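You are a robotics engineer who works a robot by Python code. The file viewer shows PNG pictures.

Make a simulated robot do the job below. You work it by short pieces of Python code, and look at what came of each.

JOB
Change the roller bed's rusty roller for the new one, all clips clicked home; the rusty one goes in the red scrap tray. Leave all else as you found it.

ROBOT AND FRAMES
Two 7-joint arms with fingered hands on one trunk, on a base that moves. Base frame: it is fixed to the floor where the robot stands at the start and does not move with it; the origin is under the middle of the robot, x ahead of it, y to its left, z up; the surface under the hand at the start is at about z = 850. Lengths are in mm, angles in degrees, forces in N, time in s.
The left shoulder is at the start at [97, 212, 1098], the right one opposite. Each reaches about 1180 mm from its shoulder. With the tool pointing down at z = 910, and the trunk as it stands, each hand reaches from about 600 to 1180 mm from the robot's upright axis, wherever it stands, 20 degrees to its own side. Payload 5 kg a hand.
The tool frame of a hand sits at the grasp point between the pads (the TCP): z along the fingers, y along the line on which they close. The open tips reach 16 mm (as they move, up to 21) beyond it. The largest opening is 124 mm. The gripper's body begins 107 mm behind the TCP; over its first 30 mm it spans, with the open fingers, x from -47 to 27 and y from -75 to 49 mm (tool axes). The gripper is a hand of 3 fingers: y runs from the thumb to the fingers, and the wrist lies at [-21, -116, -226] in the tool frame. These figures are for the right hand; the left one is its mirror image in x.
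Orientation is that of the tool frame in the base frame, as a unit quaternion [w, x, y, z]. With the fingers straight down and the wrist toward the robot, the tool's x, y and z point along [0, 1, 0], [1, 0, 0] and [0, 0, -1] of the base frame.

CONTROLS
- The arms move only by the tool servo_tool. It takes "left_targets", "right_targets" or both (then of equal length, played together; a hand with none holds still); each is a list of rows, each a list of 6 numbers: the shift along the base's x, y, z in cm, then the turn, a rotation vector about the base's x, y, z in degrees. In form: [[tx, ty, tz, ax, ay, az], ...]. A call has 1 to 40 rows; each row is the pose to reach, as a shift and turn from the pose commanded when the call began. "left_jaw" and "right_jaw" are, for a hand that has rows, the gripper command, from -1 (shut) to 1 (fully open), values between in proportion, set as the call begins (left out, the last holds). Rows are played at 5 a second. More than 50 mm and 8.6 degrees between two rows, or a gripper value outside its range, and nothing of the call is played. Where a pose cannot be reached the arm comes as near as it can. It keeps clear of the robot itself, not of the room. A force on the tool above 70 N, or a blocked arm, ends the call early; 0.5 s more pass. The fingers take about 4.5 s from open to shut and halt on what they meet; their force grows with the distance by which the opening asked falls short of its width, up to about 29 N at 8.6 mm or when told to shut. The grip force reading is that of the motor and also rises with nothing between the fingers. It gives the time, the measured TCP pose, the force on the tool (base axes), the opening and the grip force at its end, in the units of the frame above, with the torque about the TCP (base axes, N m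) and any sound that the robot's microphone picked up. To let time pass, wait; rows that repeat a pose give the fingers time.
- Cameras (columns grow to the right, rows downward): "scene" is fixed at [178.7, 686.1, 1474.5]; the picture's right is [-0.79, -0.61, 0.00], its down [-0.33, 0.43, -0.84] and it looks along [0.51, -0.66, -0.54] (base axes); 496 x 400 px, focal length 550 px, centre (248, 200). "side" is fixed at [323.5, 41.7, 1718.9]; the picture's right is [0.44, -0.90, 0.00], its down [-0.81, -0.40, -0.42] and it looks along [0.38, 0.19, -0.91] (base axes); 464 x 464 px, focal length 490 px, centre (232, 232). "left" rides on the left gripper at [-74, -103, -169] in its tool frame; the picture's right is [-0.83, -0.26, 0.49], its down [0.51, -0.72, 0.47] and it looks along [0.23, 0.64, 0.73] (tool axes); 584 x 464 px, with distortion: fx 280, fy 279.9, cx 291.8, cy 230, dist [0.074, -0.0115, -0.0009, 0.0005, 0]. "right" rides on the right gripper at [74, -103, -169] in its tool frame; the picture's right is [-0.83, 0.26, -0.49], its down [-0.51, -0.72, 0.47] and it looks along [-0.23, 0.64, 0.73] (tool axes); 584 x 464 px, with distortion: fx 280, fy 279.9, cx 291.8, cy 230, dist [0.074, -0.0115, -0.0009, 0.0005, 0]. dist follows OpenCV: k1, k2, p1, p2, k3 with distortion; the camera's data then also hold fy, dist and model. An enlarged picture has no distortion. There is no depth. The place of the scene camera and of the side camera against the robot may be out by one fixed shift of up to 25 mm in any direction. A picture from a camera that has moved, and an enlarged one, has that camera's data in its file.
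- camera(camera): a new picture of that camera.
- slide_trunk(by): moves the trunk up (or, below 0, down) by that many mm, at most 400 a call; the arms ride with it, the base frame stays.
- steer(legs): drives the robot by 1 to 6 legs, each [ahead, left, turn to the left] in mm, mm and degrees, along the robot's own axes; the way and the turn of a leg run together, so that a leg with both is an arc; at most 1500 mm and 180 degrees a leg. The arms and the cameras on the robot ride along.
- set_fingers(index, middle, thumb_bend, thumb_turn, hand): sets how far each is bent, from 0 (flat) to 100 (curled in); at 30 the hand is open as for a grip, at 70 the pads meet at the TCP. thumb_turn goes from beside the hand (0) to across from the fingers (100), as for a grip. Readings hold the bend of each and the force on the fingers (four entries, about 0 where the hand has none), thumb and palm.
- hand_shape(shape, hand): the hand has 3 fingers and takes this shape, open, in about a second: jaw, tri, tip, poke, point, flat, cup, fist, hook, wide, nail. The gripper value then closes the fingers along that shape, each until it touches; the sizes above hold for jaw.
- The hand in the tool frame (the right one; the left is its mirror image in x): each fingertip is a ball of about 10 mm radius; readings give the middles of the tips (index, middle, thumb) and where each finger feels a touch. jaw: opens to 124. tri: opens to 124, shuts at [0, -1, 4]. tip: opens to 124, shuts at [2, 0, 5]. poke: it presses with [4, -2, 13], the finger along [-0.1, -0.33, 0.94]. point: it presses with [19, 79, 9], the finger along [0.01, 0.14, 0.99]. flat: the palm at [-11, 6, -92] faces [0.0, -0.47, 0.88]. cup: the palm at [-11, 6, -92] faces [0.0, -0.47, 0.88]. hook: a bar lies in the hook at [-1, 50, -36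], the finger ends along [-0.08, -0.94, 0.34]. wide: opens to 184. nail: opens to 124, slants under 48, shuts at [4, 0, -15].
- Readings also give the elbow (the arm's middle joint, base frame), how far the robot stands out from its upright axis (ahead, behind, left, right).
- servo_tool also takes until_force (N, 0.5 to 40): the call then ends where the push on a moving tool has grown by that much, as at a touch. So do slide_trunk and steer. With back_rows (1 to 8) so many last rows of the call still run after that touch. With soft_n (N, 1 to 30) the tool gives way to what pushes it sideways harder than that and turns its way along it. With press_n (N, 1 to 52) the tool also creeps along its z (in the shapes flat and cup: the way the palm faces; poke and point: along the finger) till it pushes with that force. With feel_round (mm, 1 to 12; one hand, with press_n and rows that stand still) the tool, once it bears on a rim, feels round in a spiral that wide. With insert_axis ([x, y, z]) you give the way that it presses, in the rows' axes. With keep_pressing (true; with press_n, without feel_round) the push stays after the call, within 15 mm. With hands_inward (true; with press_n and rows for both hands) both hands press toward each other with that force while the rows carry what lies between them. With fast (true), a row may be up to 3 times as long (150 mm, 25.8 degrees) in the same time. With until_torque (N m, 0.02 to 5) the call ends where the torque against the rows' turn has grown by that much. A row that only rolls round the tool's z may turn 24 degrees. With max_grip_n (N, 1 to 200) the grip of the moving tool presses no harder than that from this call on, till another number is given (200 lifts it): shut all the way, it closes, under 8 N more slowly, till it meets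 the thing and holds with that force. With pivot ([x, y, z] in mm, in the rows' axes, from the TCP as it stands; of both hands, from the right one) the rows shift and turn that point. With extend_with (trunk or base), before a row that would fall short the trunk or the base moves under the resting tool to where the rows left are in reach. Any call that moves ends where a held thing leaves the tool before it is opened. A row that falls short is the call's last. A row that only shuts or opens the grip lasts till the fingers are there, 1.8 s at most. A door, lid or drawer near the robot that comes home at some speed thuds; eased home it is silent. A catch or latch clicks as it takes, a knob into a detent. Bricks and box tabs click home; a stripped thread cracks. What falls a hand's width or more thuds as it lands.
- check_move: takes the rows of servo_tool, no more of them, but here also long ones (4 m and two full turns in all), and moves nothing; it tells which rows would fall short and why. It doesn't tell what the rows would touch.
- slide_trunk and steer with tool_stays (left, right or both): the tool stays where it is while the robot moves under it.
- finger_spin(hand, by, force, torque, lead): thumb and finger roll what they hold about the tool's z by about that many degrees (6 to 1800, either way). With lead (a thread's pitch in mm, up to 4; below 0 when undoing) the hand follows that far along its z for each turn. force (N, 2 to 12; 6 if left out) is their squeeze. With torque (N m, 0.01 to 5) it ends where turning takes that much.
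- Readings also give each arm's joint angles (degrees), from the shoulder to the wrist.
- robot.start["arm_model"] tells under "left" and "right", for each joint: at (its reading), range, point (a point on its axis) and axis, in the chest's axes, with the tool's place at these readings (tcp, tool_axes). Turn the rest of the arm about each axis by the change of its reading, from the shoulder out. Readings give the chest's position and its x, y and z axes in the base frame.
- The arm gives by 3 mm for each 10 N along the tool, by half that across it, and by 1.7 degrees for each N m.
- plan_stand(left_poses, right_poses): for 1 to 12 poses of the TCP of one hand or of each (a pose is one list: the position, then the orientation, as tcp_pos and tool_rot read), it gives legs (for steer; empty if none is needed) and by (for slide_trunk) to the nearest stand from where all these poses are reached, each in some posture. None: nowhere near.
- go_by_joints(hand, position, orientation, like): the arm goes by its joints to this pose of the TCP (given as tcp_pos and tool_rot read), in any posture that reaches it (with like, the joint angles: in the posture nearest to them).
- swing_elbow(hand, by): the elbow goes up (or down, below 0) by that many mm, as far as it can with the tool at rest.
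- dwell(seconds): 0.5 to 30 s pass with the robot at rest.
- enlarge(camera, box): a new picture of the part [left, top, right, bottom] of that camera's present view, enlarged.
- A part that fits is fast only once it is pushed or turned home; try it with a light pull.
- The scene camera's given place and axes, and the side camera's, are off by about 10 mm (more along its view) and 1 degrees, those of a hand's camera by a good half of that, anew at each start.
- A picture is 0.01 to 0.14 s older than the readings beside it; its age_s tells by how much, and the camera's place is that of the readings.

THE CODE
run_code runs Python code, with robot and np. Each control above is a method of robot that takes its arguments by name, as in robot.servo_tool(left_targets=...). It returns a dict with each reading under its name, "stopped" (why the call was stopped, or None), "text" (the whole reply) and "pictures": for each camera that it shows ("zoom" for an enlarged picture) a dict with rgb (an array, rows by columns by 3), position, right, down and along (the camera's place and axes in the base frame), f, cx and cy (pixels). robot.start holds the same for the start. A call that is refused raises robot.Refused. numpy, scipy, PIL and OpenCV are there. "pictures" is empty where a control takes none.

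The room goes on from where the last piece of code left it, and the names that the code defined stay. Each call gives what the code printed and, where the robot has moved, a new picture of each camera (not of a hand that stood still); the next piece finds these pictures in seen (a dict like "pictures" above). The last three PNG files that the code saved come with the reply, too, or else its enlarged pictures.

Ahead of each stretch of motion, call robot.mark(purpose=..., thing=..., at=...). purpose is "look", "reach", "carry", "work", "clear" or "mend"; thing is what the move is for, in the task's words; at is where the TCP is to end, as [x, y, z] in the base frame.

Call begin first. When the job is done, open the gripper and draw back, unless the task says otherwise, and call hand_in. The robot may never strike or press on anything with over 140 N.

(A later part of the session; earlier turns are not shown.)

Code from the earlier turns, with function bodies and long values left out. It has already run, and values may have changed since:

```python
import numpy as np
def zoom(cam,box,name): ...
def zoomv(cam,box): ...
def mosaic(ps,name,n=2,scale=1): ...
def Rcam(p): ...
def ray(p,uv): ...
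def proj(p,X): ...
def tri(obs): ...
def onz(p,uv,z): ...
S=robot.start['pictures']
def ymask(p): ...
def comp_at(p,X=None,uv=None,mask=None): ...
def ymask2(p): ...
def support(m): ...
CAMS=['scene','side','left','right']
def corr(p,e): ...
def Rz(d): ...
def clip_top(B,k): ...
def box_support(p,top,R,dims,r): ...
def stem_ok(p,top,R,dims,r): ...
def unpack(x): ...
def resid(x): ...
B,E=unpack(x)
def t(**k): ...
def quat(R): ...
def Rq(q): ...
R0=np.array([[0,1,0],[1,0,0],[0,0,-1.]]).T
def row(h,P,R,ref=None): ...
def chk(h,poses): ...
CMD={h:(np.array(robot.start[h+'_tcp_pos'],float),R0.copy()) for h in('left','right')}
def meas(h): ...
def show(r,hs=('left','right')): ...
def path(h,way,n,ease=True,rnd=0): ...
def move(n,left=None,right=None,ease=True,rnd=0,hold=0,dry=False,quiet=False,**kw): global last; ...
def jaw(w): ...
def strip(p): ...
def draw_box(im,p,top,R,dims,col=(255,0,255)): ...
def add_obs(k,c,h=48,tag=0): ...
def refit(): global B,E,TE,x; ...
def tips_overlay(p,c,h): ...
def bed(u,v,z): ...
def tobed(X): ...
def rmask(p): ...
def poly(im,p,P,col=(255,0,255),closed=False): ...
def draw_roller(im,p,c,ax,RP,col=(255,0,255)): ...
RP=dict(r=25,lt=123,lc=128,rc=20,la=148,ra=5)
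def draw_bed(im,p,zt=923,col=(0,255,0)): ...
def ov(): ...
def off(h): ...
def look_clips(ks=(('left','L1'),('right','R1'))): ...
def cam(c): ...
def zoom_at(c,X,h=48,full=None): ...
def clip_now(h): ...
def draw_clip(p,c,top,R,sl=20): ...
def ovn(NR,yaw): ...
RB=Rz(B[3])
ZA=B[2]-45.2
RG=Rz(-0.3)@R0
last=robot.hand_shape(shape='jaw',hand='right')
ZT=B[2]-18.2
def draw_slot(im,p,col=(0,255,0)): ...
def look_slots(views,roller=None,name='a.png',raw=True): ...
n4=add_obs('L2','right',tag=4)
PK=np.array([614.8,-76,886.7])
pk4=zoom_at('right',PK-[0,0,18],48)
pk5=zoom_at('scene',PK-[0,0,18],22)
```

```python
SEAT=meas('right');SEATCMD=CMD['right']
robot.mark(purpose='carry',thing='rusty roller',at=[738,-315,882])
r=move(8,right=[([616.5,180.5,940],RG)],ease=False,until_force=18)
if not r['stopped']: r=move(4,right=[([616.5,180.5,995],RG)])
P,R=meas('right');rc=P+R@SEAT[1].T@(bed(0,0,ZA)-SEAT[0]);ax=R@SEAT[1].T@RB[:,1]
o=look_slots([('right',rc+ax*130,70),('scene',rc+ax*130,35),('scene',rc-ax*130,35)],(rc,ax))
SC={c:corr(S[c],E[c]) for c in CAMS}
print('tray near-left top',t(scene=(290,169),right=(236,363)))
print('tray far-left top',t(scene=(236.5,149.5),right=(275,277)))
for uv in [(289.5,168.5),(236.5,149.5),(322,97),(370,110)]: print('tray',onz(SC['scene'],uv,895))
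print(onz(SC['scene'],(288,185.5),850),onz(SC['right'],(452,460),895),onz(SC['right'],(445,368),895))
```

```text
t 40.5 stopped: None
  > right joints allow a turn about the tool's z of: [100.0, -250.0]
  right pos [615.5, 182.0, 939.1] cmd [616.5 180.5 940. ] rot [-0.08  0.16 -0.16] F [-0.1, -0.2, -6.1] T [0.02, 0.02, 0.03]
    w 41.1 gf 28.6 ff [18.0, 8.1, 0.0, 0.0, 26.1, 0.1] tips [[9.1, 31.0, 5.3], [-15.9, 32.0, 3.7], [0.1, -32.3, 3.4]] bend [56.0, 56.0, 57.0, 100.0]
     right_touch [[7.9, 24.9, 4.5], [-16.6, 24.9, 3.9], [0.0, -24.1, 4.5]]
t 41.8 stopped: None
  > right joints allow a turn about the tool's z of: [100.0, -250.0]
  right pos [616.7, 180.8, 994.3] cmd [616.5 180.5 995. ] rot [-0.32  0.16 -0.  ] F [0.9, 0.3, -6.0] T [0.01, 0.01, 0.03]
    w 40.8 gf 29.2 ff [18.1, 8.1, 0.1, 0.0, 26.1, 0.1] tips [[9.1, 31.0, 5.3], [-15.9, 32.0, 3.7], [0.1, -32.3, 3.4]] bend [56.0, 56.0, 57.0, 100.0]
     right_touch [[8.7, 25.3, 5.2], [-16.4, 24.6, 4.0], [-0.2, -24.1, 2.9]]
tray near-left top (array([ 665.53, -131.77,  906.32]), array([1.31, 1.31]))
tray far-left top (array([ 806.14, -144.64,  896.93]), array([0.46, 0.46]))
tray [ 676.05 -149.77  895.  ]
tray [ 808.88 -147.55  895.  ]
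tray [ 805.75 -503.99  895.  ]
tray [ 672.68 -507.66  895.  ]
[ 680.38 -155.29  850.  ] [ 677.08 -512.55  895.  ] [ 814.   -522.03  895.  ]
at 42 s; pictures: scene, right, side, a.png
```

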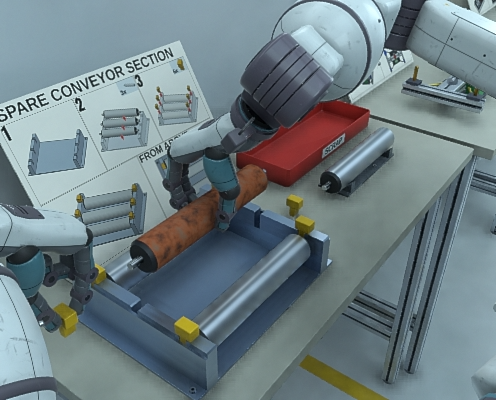

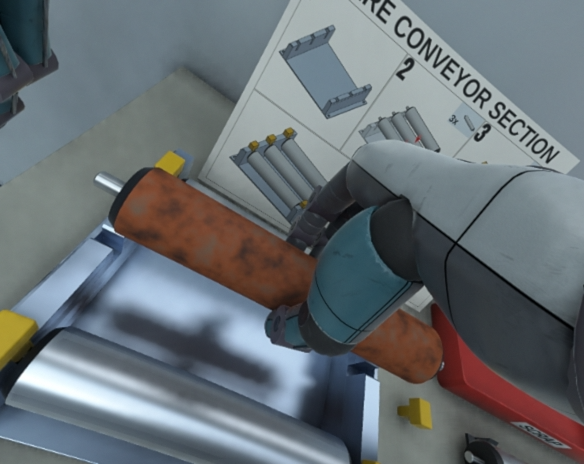

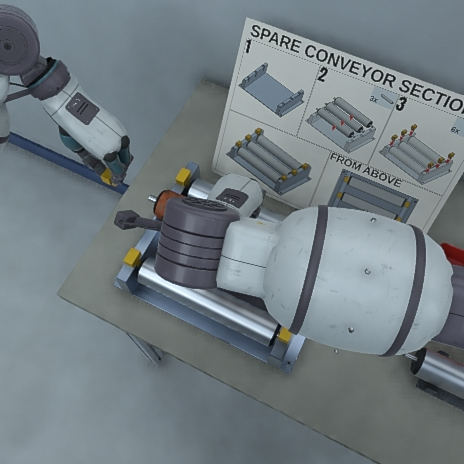

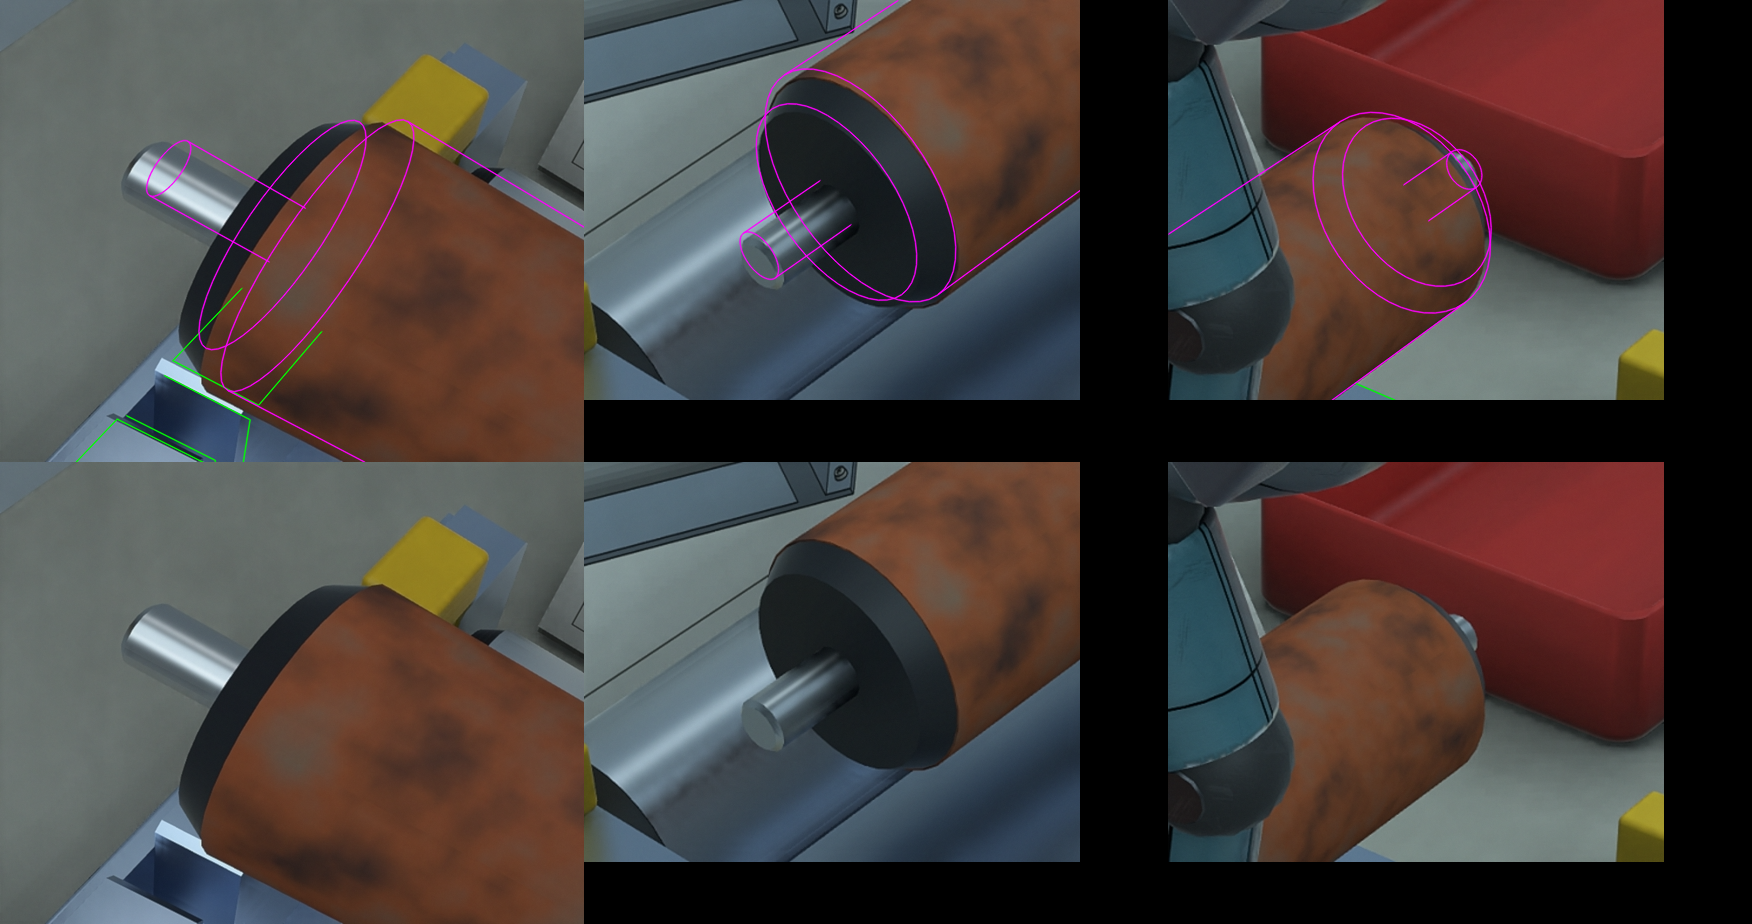

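```python
w=[([680,-130,995],RG),([733,-328,950],RG)]
move(16,right=w,rnd=30,dry=True)
r=move(16,right=w,rnd=30);print(last['right_elbow'],last['right_joint angles'])
TR=dict(x0=673,x1=810,y0=-512,y1=-145,z=896)
def draw_tray(im,q):
    poly(im,q,[[TR['x0'],TR['y0'],TR['z']],[TR['x0'],TR['y1'],TR['z']],[TR['x1'],TR['y1'],TR['z']],[TR['x1'],TR['y0'],TR['z']]],(0,255,0),True)
ZTR=[(c,zoom_at(c,X,h)) for c,X,h in[('right',[741,-160,890],120),('side',[741,-160,890],60),('scene',[741,-170,890],50),('scene',[741,-480,890],50)]]
a=[]
for c,p in ZTR:
    im=p['rgb'].copy();draw_tray(im,corr(p,E[c]));a.append({'rgb':im})
mosaic(a,'a.png')
```

```text
right_targets max step 47.033837235197055 0.0
every row is in reach
right fingertips at the last pose, as now bent (base frame): [[763.0, -318.0, 945.0], [764.0, -343.0, 946.0], [700.0, -327.0, 946.0]]
t 45.5 stopped: None
  > right joints allow a turn about the tool's z of: [130.0, -210.0]
  right pos [733.4, -327.9, 950.4] cmd [ 733. -328.  950.] rot [-0.32  0.08 -0.08] F [-0.8, 0.6, -7.6] T [0.0, -0.03, 0.0]
    w 41.0 gf 28.7 ff [18.1, 9.0, 0.0, 0.0, 27.1, 0.0] tips [[9.1, 31.0, 5.3], [-15.0, 31.1, 4.5], [0.1, -31.8, 2.6]] bend [56.0, 56.0, 57.0, 100.0]
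     right_touch [[8.8, 23.8, 4.8], [-15.2, 24.6, 4.6], [-0.8, -23.8, 2.8]]
[294.6, -647.8, 1117.6] [130.0, 69.6, -85.8, 116.9, 67.4, -72.4, 50.7]
at 46 s; pictures: scene, right, side, a.png
```

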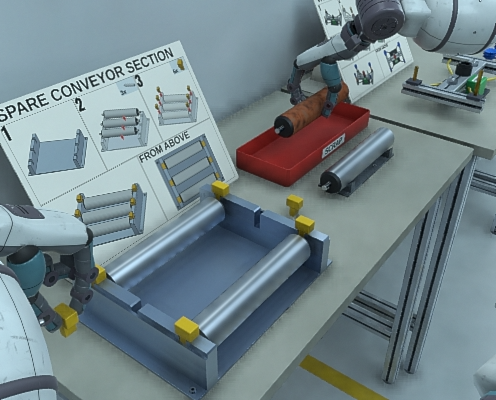

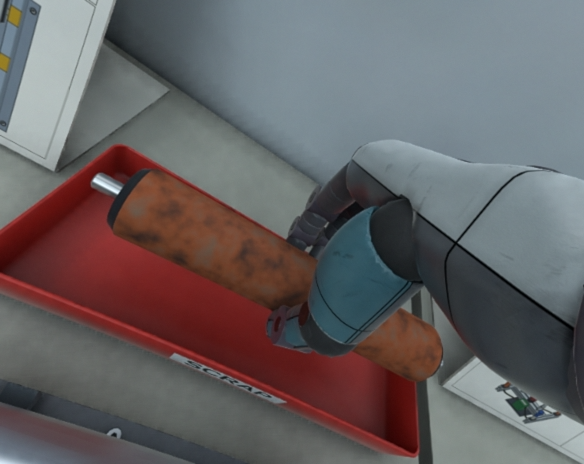

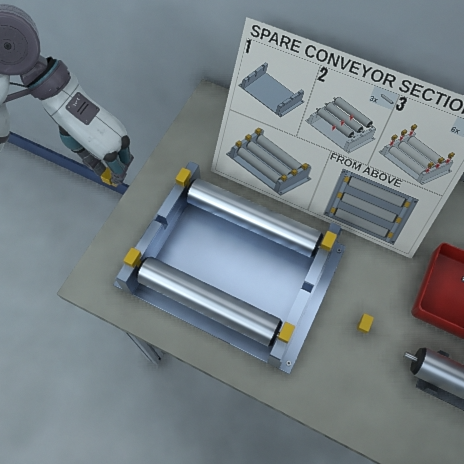

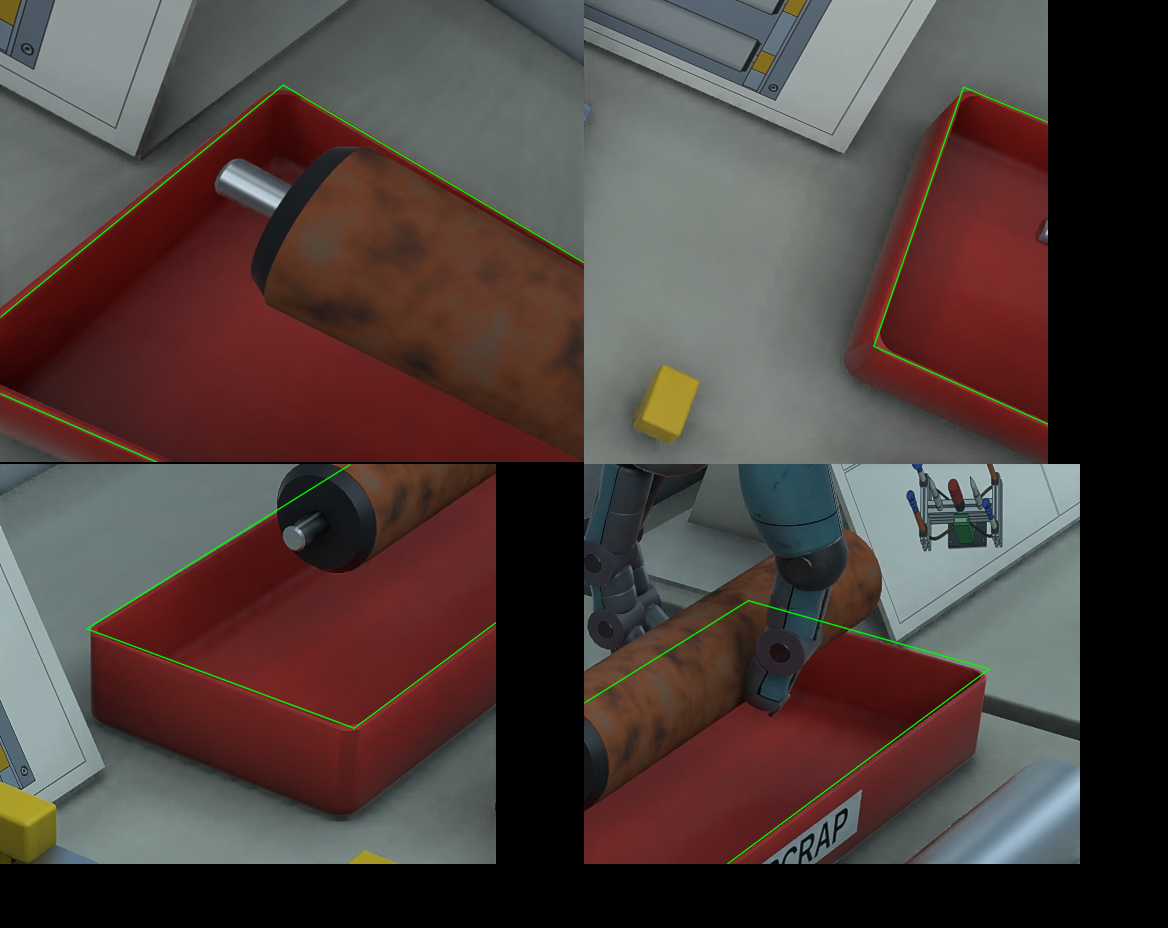

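```python
r=move(6,right=[([733,-328,886],RG)],until_force=5)
if not r['stopped']: r=move(8,right=[([733,-328,872],RG)],ease=False,until_force=5)
mosaic([zoom_at('scene',[741,-328,890],45),zoom_at('right',[741,-328,890],130)],'a.png')
```

```text
t 48.8 stopped: None
  > right joints allow a turn about the tool's z of: [120.0, -210.0]
  right pos [733.7, -326.8, 886.5] cmd [ 733. -328.  886.] rot [-0.24  0.08 -0.08] F [0.6, 0.2, -6.4] T [0.01, -0.02, -0.01]
    w 40.4 gf 29.0 ff [18.7, 8.8, 0.0, 0.1, 27.6, 0.0] tips [[9.1, 31.0, 5.3], [-15.0, 31.1, 4.5], [0.1, -31.8, 2.6]] bend [56.0, 56.0, 57.0, 100.0]
     right_touch [[9.1, 25.0, 4.9], [-13.8, 25.0, 6.2], [0.0, -23.9, 2.8]]
t 50.6 stopped: stopped in row 7 (right hand): the force on the tool changed by as much as was asked; the commanded pose now lies on the row's line, as far along as the tool got
  > right joints allow a turn about the tool's z of: [120.0, -210.0]
  > stopped in row 7 (right hand): the force on the tool changed by as much as was asked; the commanded pose now lies on the row's line, as far along as the tool got
  right pos [733.7, -326.9, 878.8] cmd [ 733.7 -326.9  878.8] rot [-0.32  0.08 -0.08] F [0.6, 0.9, -4.4] T [-0.02, -0.03, 0.0]
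    w 40.4 gf 29.2 ff [19.5, 8.5, 0.0, 0.0, 27.6, 0.1] tips [[9.1, 31.0, 5.3], [-15.0, 31.1, 4.5], [1.1, -31.8, 3.3]] bend [56.0, 56.0, 57.0, 100.0]
     right_touch [[9.3, 25.0, 4.6], [-14.9, 25.0, 5.0], [0.6, -24.0, 2.7]]
at 51 s; pictures: scene, right, side, a.png
```

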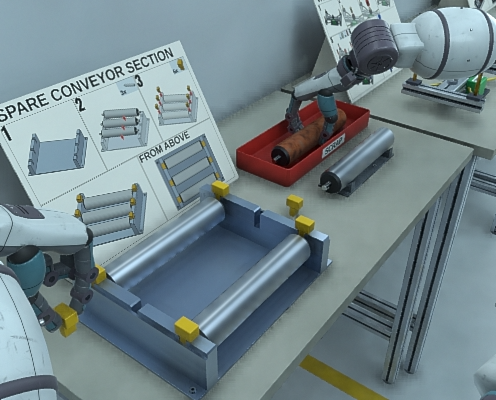

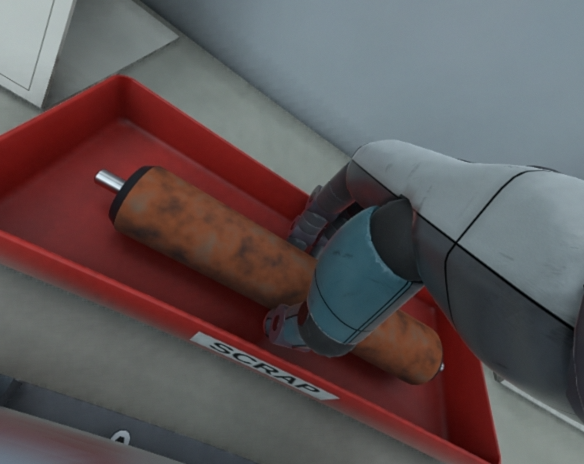

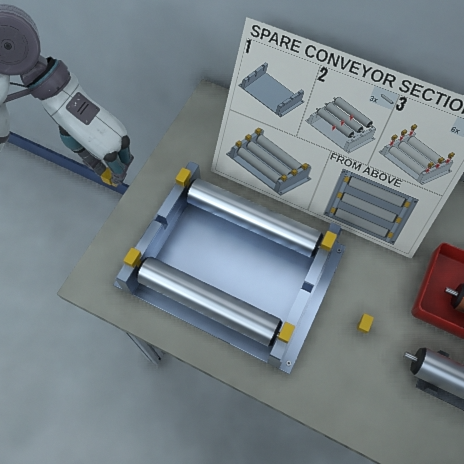

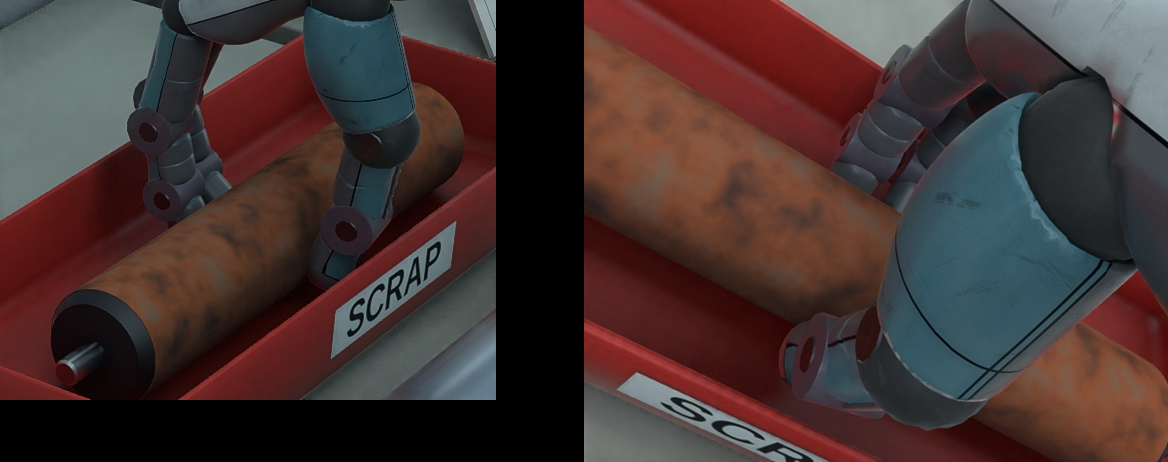

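```python
robot.mark(purpose='clear',thing='rusty roller',at=[733,-327,945])
r=move(1,right=[(CMD['right'][0]-[0,0,0.8],RG)],hold=3,right_jaw=jaw(58))
robot.mark(purpose='reach',thing='new roller',at=[595,-299,881])
w=[([733,-327,955],RG),([595,-299,955],R0),([595,-299,935],R0)]
chk('right',w+[([595,-299,878],R0)])
r=move(12,right=w,rnd=20);print(last['right_elbow'],last['right_joint angles'])
NR=np.array([595,-300,879.])
ZN=[(c,zoom_at(c,X,h)) for c,X,h in[('right',NR+[0,130,0],70),('side',NR+[0,120,0],39),('scene',NR+[0,120,0],25),('right',NR+[0,-120,0],60),('scene',NR+[0,-110,0],25),('scene',NR,50)]]
ovn(NR,0)
```

```text
t 52.7 stopped: None
  > right joints allow a turn about the tool's z of: [120.0, -210.0]
  right pos [732.9, -327.5, 878.9] cmd [ 733.7 -326.9  878. ] rot [-0.32  0.16 -0.  ] F [2.9, -0.6, 0.0] T [-0.02, 0.05, 0.02]
    w 57.9 gf 0.0 ff [0.0, 0.1, 0.1, 0.0, 2.4, 0.0] tips [[8.7, 39.2, 4.6], [-14.6, 38.7, 5.5], [0.0, -41.2, 3.8]] bend [51.0, 51.0, 51.0, 100.0]
     right_mean force [2.64, 0.48, 0.36]
     right_touch [None, None, [-0.5, -60.4, -16.3]]
right every row is in reach
right fingertips at the last pose, as now bent (base frame): [[633.0, -289.0, 872.0], [633.0, -313.0, 872.0], [553.0, -298.0, 873.0]]
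t 55.5 stopped: None
  > right joints allow a turn about the tool's z of: [110.0, -230.0]
  right pos [592.9, -299.3, 935.2] cmd [ 595. -299.  935.] rot [-0.32  0.08 -0.08] F [0.5, -1.0, 0.1] T [0.01, 0.02, 0.05]
    w 58.4 gf 0.0 ff [0.1, 0.0, 0.0, 0.0, 0.0, 0.0] tips [[8.7, 39.2, 4.6], [-14.6, 38.7, 5.5], [-0.1, -39.8, 3.8]] bend [51.0, 51.0, 51.0, 100.0]
[220.4, -675.1, 1114.0] [129.4, 79.5, -85.0, 137.7, 65.2, -76.6, 61.1]
at 55 s; pictures: scene, right, side, b.png
```

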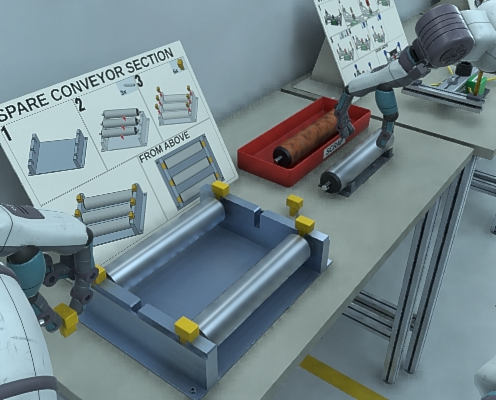

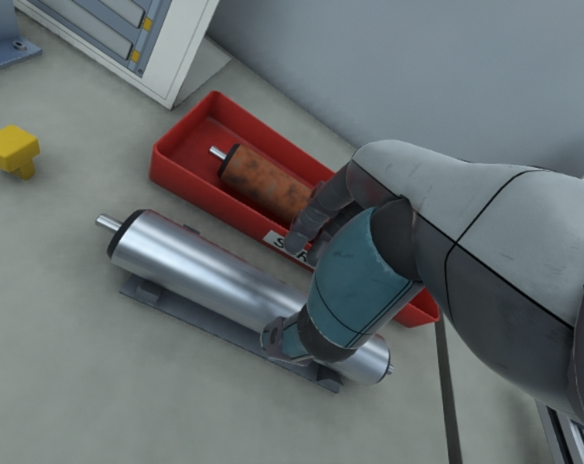

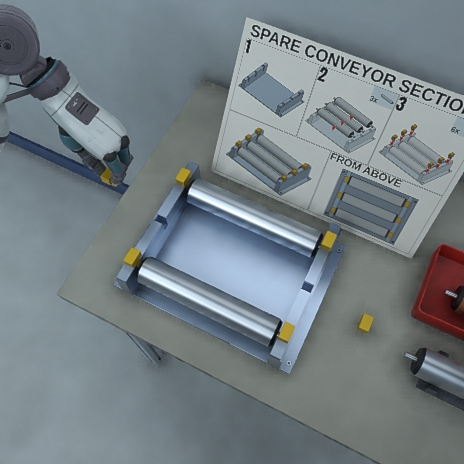

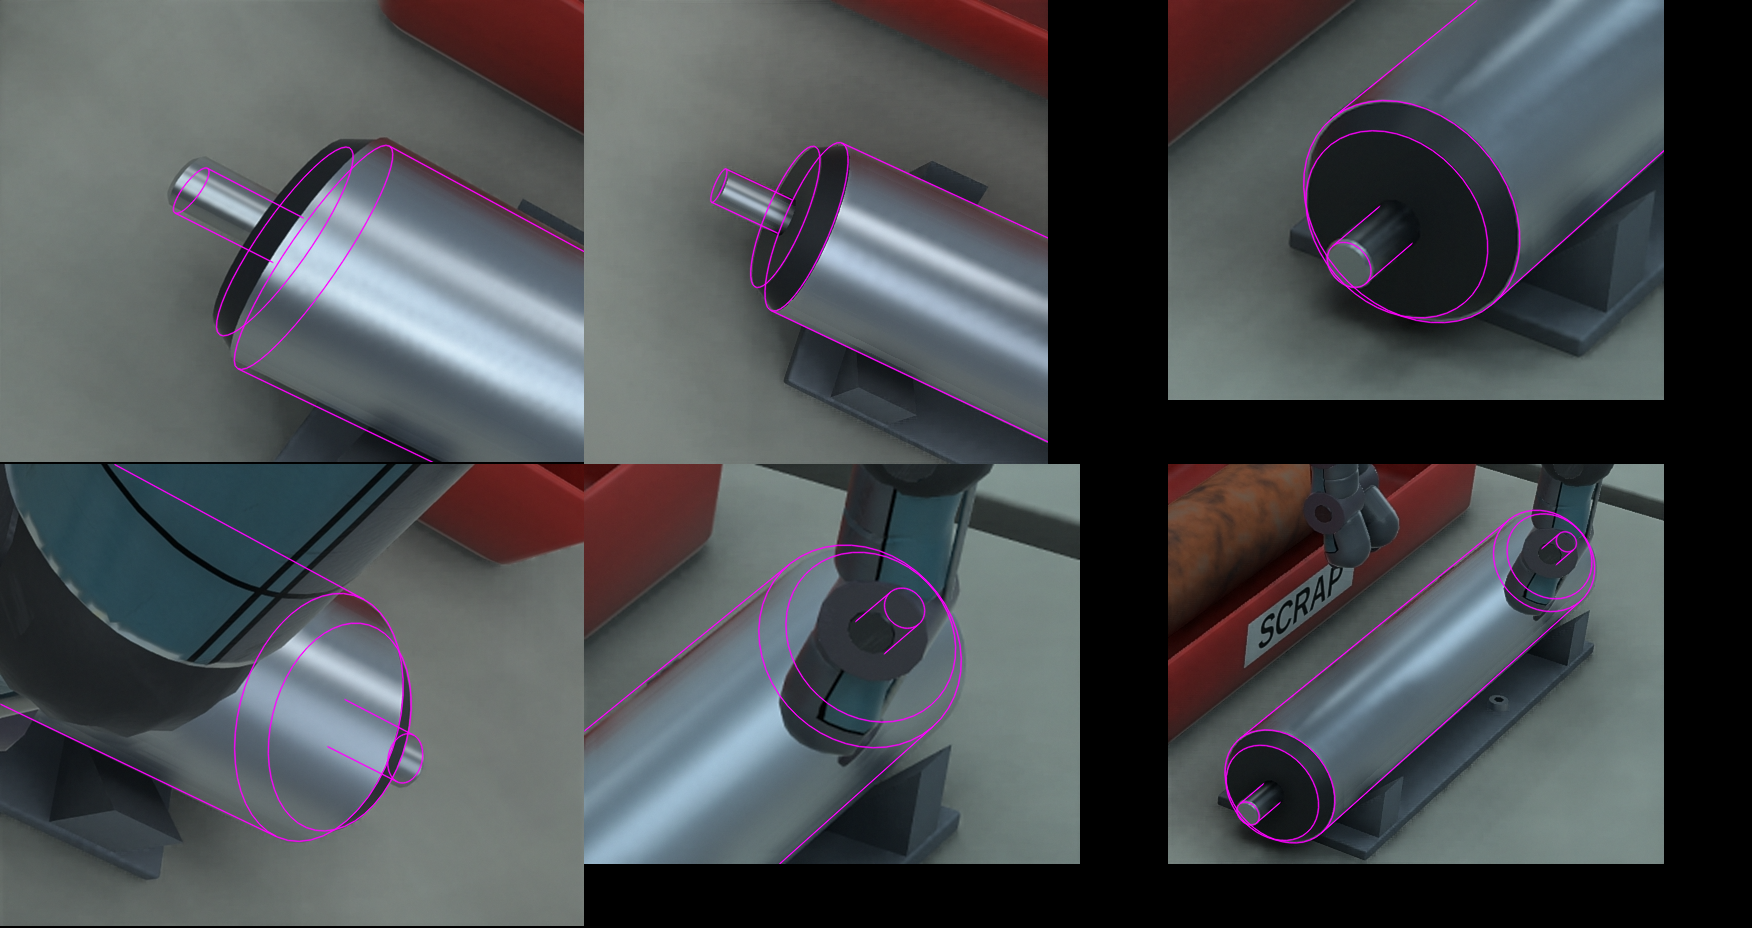

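```python
r=move(7,right=[([595.8,-298.8,881],R0)],right_jaw=jaw(64),until_force=6)
if not r['stopped']: r=move(1,right=[(CMD['right'][0],R0)],hold=6,right_jaw=-1)
ZN=[(c,zoom_at(c,X,h)) for c,X,h in[('right',NR+[0,130,0],70),('scene',NR+[0,120,0],25),('right',NR+[0,-120,0],60)]]
ovn(NR,0)
```

```text
t 58.2 stopped: None
  > right joints allow a turn about the tool's z of: [100.0, -230.0]
  right pos [594.1, -299.6, 881.0] cmd [ 595.8 -298.8  881. ] rot [-0.32  0.08 -0.08] F [-0.2, -0.6, 0.1] T [0.04, -0.01, 0.01]
    w 62.1 gf 0.1 ff [0.0, 0.0, 0.0, 0.0, 0.1, 0.0] tips [[8.8, 40.5, 4.9], [-15.2, 42.2, 5.5], [-0.3, -41.7, 3.4]] bend [50.0, 49.0, 50.0, 100.0]
t 60.6 stopped: None
  > right joints allow a turn about the tool's z of: [100.0, -230.0]
  right pos [594.4, -299.6, 880.8] cmd [ 595.8 -298.8  881. ] rot [-0.32  0.08 -0.08] F [0.8, -1.0, 0.5] T [0.04, -0.01, -0.05]
    w 39.9 gf 29.5 ff [20.0, 9.6, 0.0, 0.0, 28.2, 0.0] tips [[8.2, 30.5, 5.1], [-15.8, 31.3, 5.0], [0.2, -31.5, 3.2]] bend [56.0, 56.0, 57.0, 100.0]
     right_mean force [0.99, -0.04, -0.07]
     right_touch [[9.0, 23.5, 5.2], [-16.8, 23.3, 5.1], [-0.3, -25.6, 2.8]]
at 61 s; pictures: scene, right, side, b.png
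```

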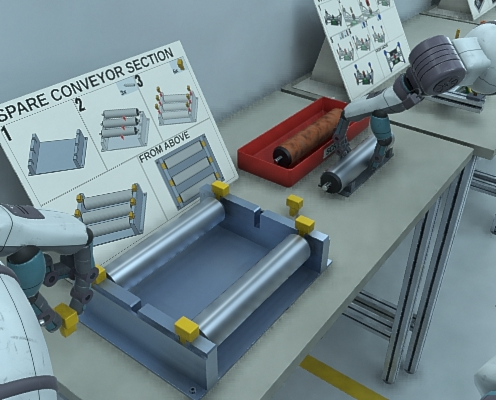

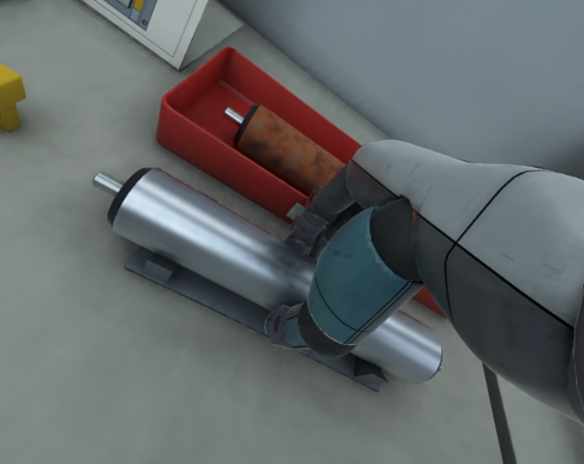

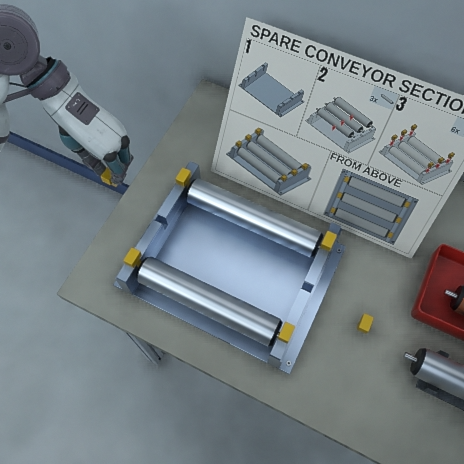

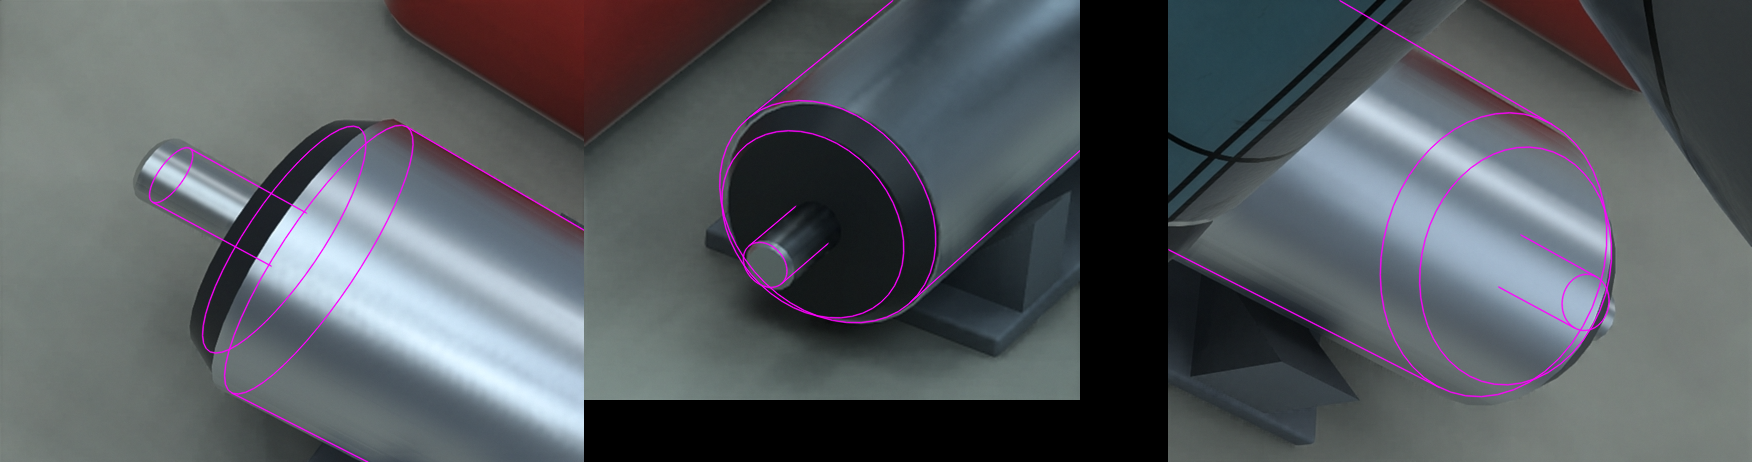

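```python
PICK=meas('right')
robot.mark(purpose='carry',thing='new roller',at=[616.5,180,897])
w=[([595.8,-298.8,975],R0),([603,-150,992],R0),([616.5,180,988],Rz(-0.2)@R0),([616.5,180,956],Rz(-0.2)@R0)]
move(22,right=w,rnd=20,dry=True)
r=move(22,right=w,rnd=20);print(last['right_elbow'],last['right_joint angles'])
def roller_now():
    P,R=meas('right');return P+R@PICK[1].T@(NR+[0.3,0.5,-0.5]-PICK[0]),R@PICK[1].T@np.array([0,1.,0])
rc,ax=roller_now();print(tobed(rc),ax)
RP.update(ra=5.4)
ZR=look_slots([('right',rc+ax*135-[0,0,12],70),('scene',rc+ax*135-[0,0,12],35),('scene',rc-ax*135-[0,0,12],30)],(rc,ax))
ZR+=look_slots([('right',rc-ax*135-[0,0,12],55),('side',rc+ax*135-[0,0,12],35),('left',rc-ax*135-[0,0,12],35)],(rc,ax),'b.png')
```

```text
right_targets max step 39.36630948491724 0.023836682178760067
every row is in reach
right fingertips at the last pose, as now bent (base frame): [[646.0, 189.0, 951.0], [646.0, 164.0, 951.0], [583.0, 180.0, 953.0]]
t 65.9 stopped: None
  > right joints allow a turn about the tool's z of: [100.0, -250.0]
  right pos [614.1, 180.9, 956.2] cmd [616.5 180.  956. ] rot [ 0.16 -0.16  0.16] F [0.2, 0.0, -5.8] T [0.01, -0.02, -0.01]
    w 39.1 gf 29.1 ff [18.9, 9.0, 0.0, 0.0, 27.8, 0.1] tips [[9.6, 31.0, 5.1], [-15.8, 31.3, 5.0], [0.2, -31.5, 3.2]] bend [56.0, 56.0, 57.0, 100.0]
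     right_touch [[9.0, 23.4, 4.3], [-16.0, 24.3, 5.1], [0.6, -24.9, 3.2]]
[565.4, -279.3, 1176.6] [134.1, 12.5, -88.0, 115.6, 63.0, -97.7, 100.8]
[ -1.49   1.78 953.9 ] [-0.01  1.    0.  ]
at 66 s; pictures: scene, right, side, a.png, b.png
```

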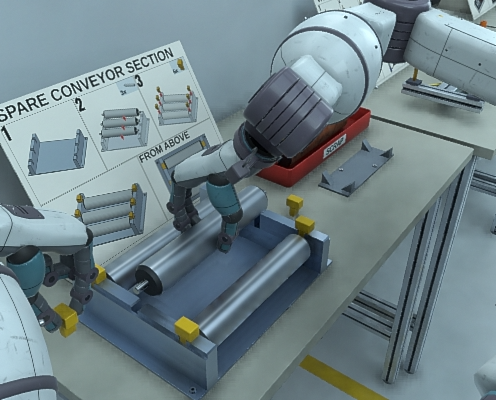

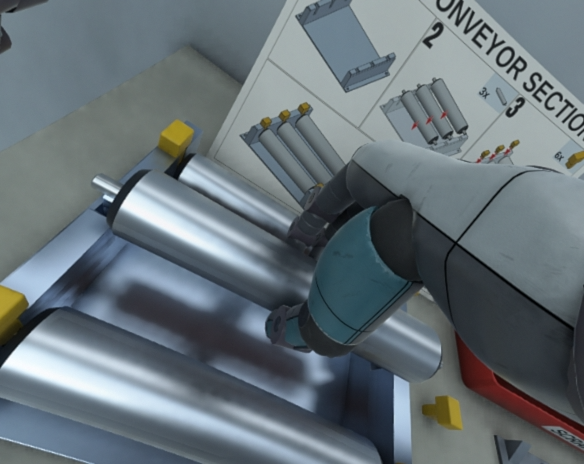

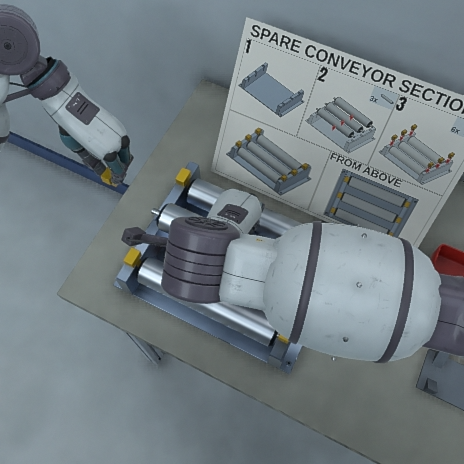

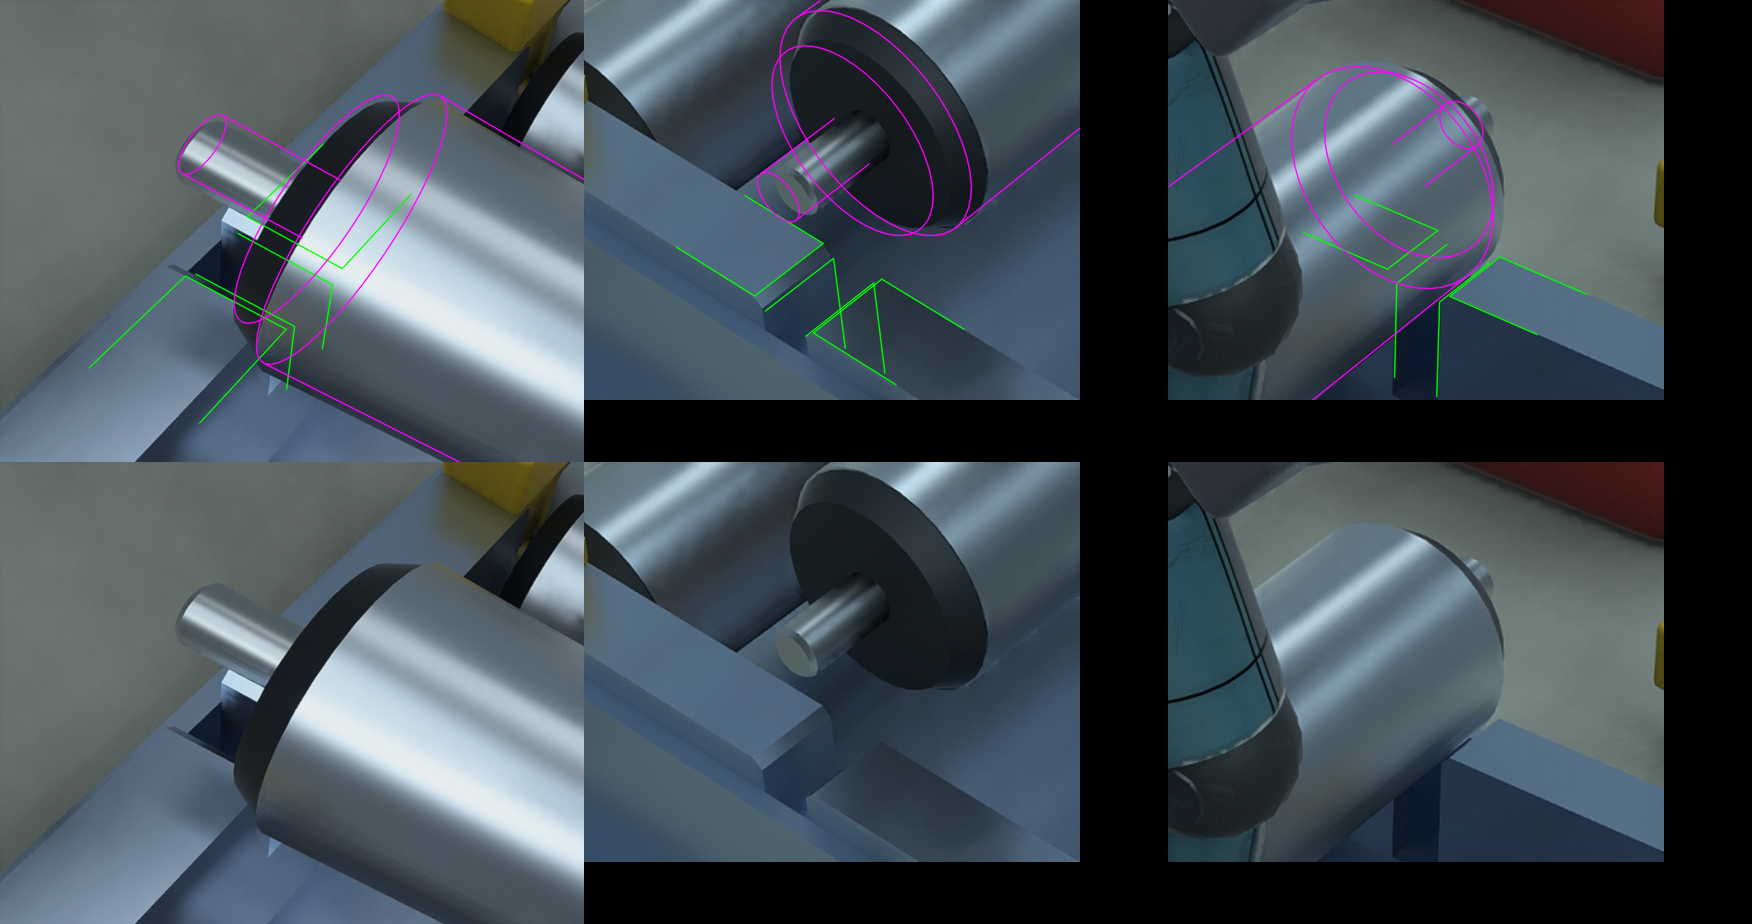

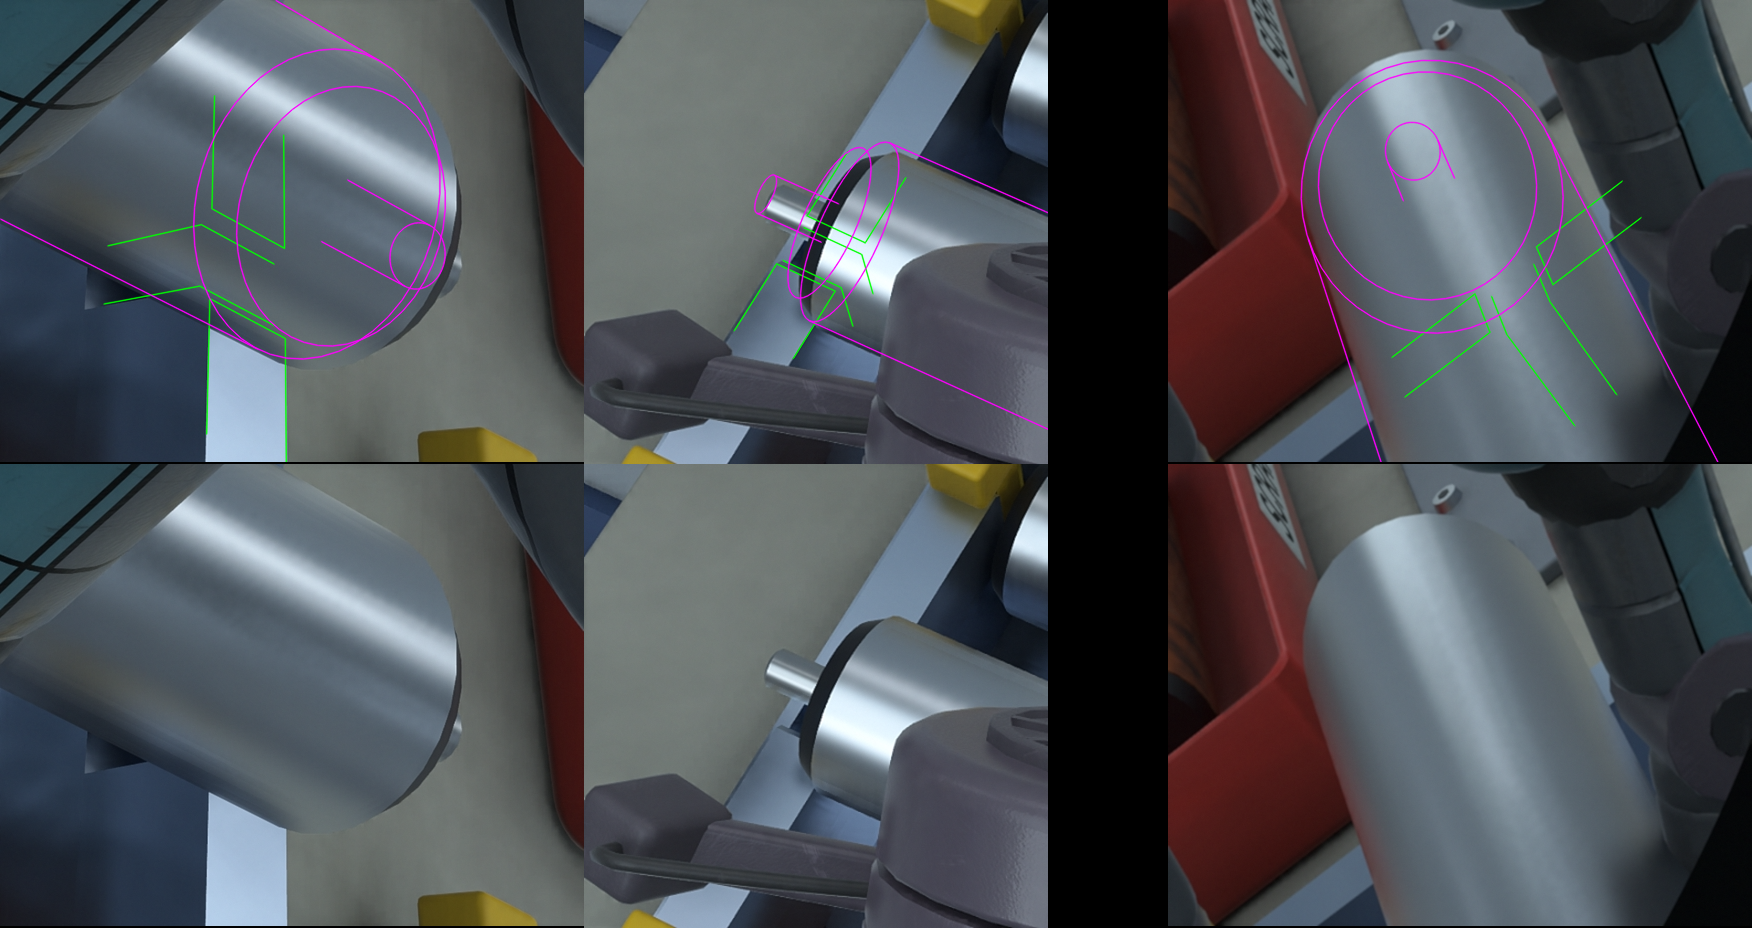

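```python
q=lambda i:corr(ZR[i][1],E[ZR[i][0]])
Lt,e=tri([(q(1),(213.5,192)),(q(4),(188.5,203.5))]);print('left tip',tobed(Lt),e)
def onv(p,uv,v):
    o,d=ray(p,uv);o2=tobed(o);d2=RB.T@d;return o2+d2*(v-o2[1])/d2[1]
v0=tobed(Lt)[1]-149.3
print('right tip',onv(q(2),(306,121),v0-149.3),'right rim',onv(q(5),(265,186),v0-124))
def redraw(rc,ax):
    a=[]
    for i in range(6):
        im=ZR[i][1]['rgb'].copy();draw_roller(im,q(i),rc,ax,RP);a.append({'rgb':im})
    mosaic(a,'a.png',n=3)
Rt=bed(*onv(q(2),(306,121),v0-149.3));redraw((Lt+Rt)/2,Lt-Rt)
```

```text
left tip [ -5.29 147.72 954.65] [0.15 0.15]
right tip [  -0.   -150.88  952.63] right rim [  -1.   -125.58  954.49]
at 66 s; pictures: a.png
```

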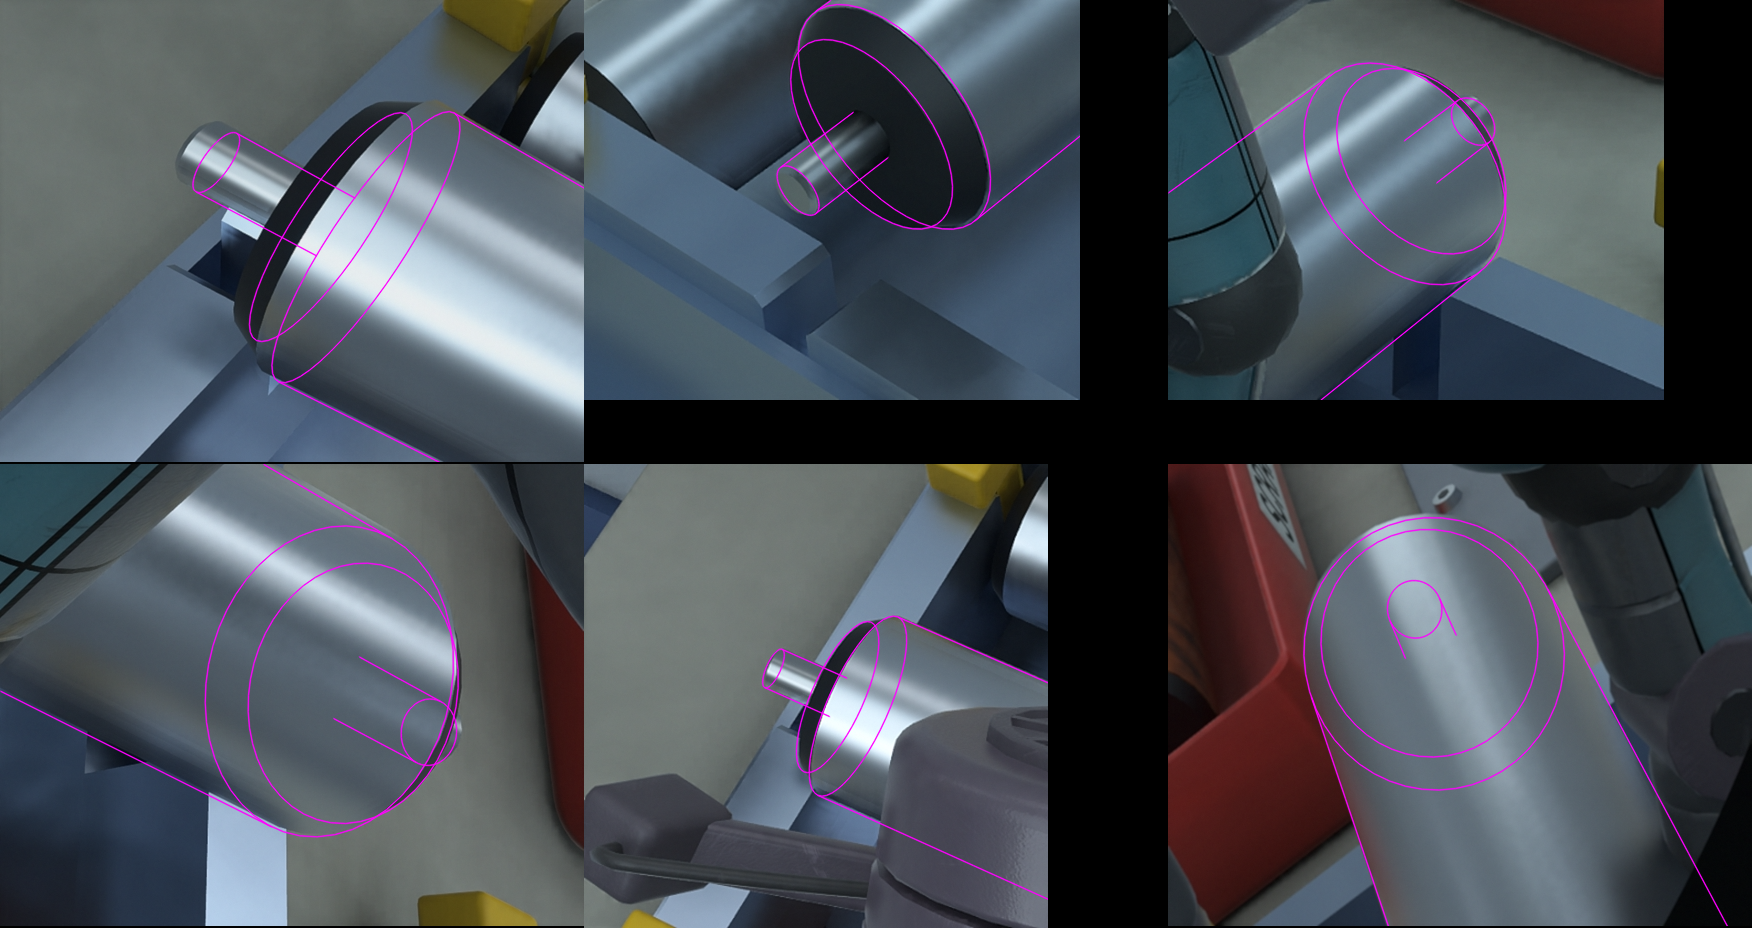

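```python
r=move(6,right=[([618.5,181.3,948],Rz(-1.05)@R0),([618.5,181.3,933],Rz(-1.05)@R0)],until_force=4)
rc=bed(0,0,931);ax=RB[:,1]
ZR=look_slots([('right',rc+ax*135-[0,0,5],70),('scene',rc+ax*135-[0,0,5],35),('scene',rc-ax*135-[0,0,5],30)],(rc,ax))
ZR+=look_slots([('right',rc-ax*135-[0,0,5],55),('side',rc+ax*135-[0,0,5],35),('left',rc-ax*135-[0,0,5],35)],(rc,ax),'b.png')
```

```text
t 67.5 stopped: None
  > right joints allow a turn about the tool's z of: [100.0, -260.0]
  right pos [616.9, 181.7, 934.3] cmd [618.5 181.3 933. ] rot [-0.97  0.    0.  ] F [0.4, -0.3, -6.5] T [0.03, -0.03, 0.04]
    w 39.1 gf 29.2 ff [18.8, 8.8, 0.0, 0.0, 27.8, 0.0] tips [[9.6, 31.0, 5.1], [-15.8, 31.3, 5.0], [0.2, -31.5, 3.2]] bend [56.0, 56.0, 57.0, 100.0]
     right_touch [[9.6, 24.6, 5.7], [-16.2, 24.7, 5.5], [-0.1, -25.3, 2.7]]
at 67 s; pictures: scene, right, side, a.png, b.png
```

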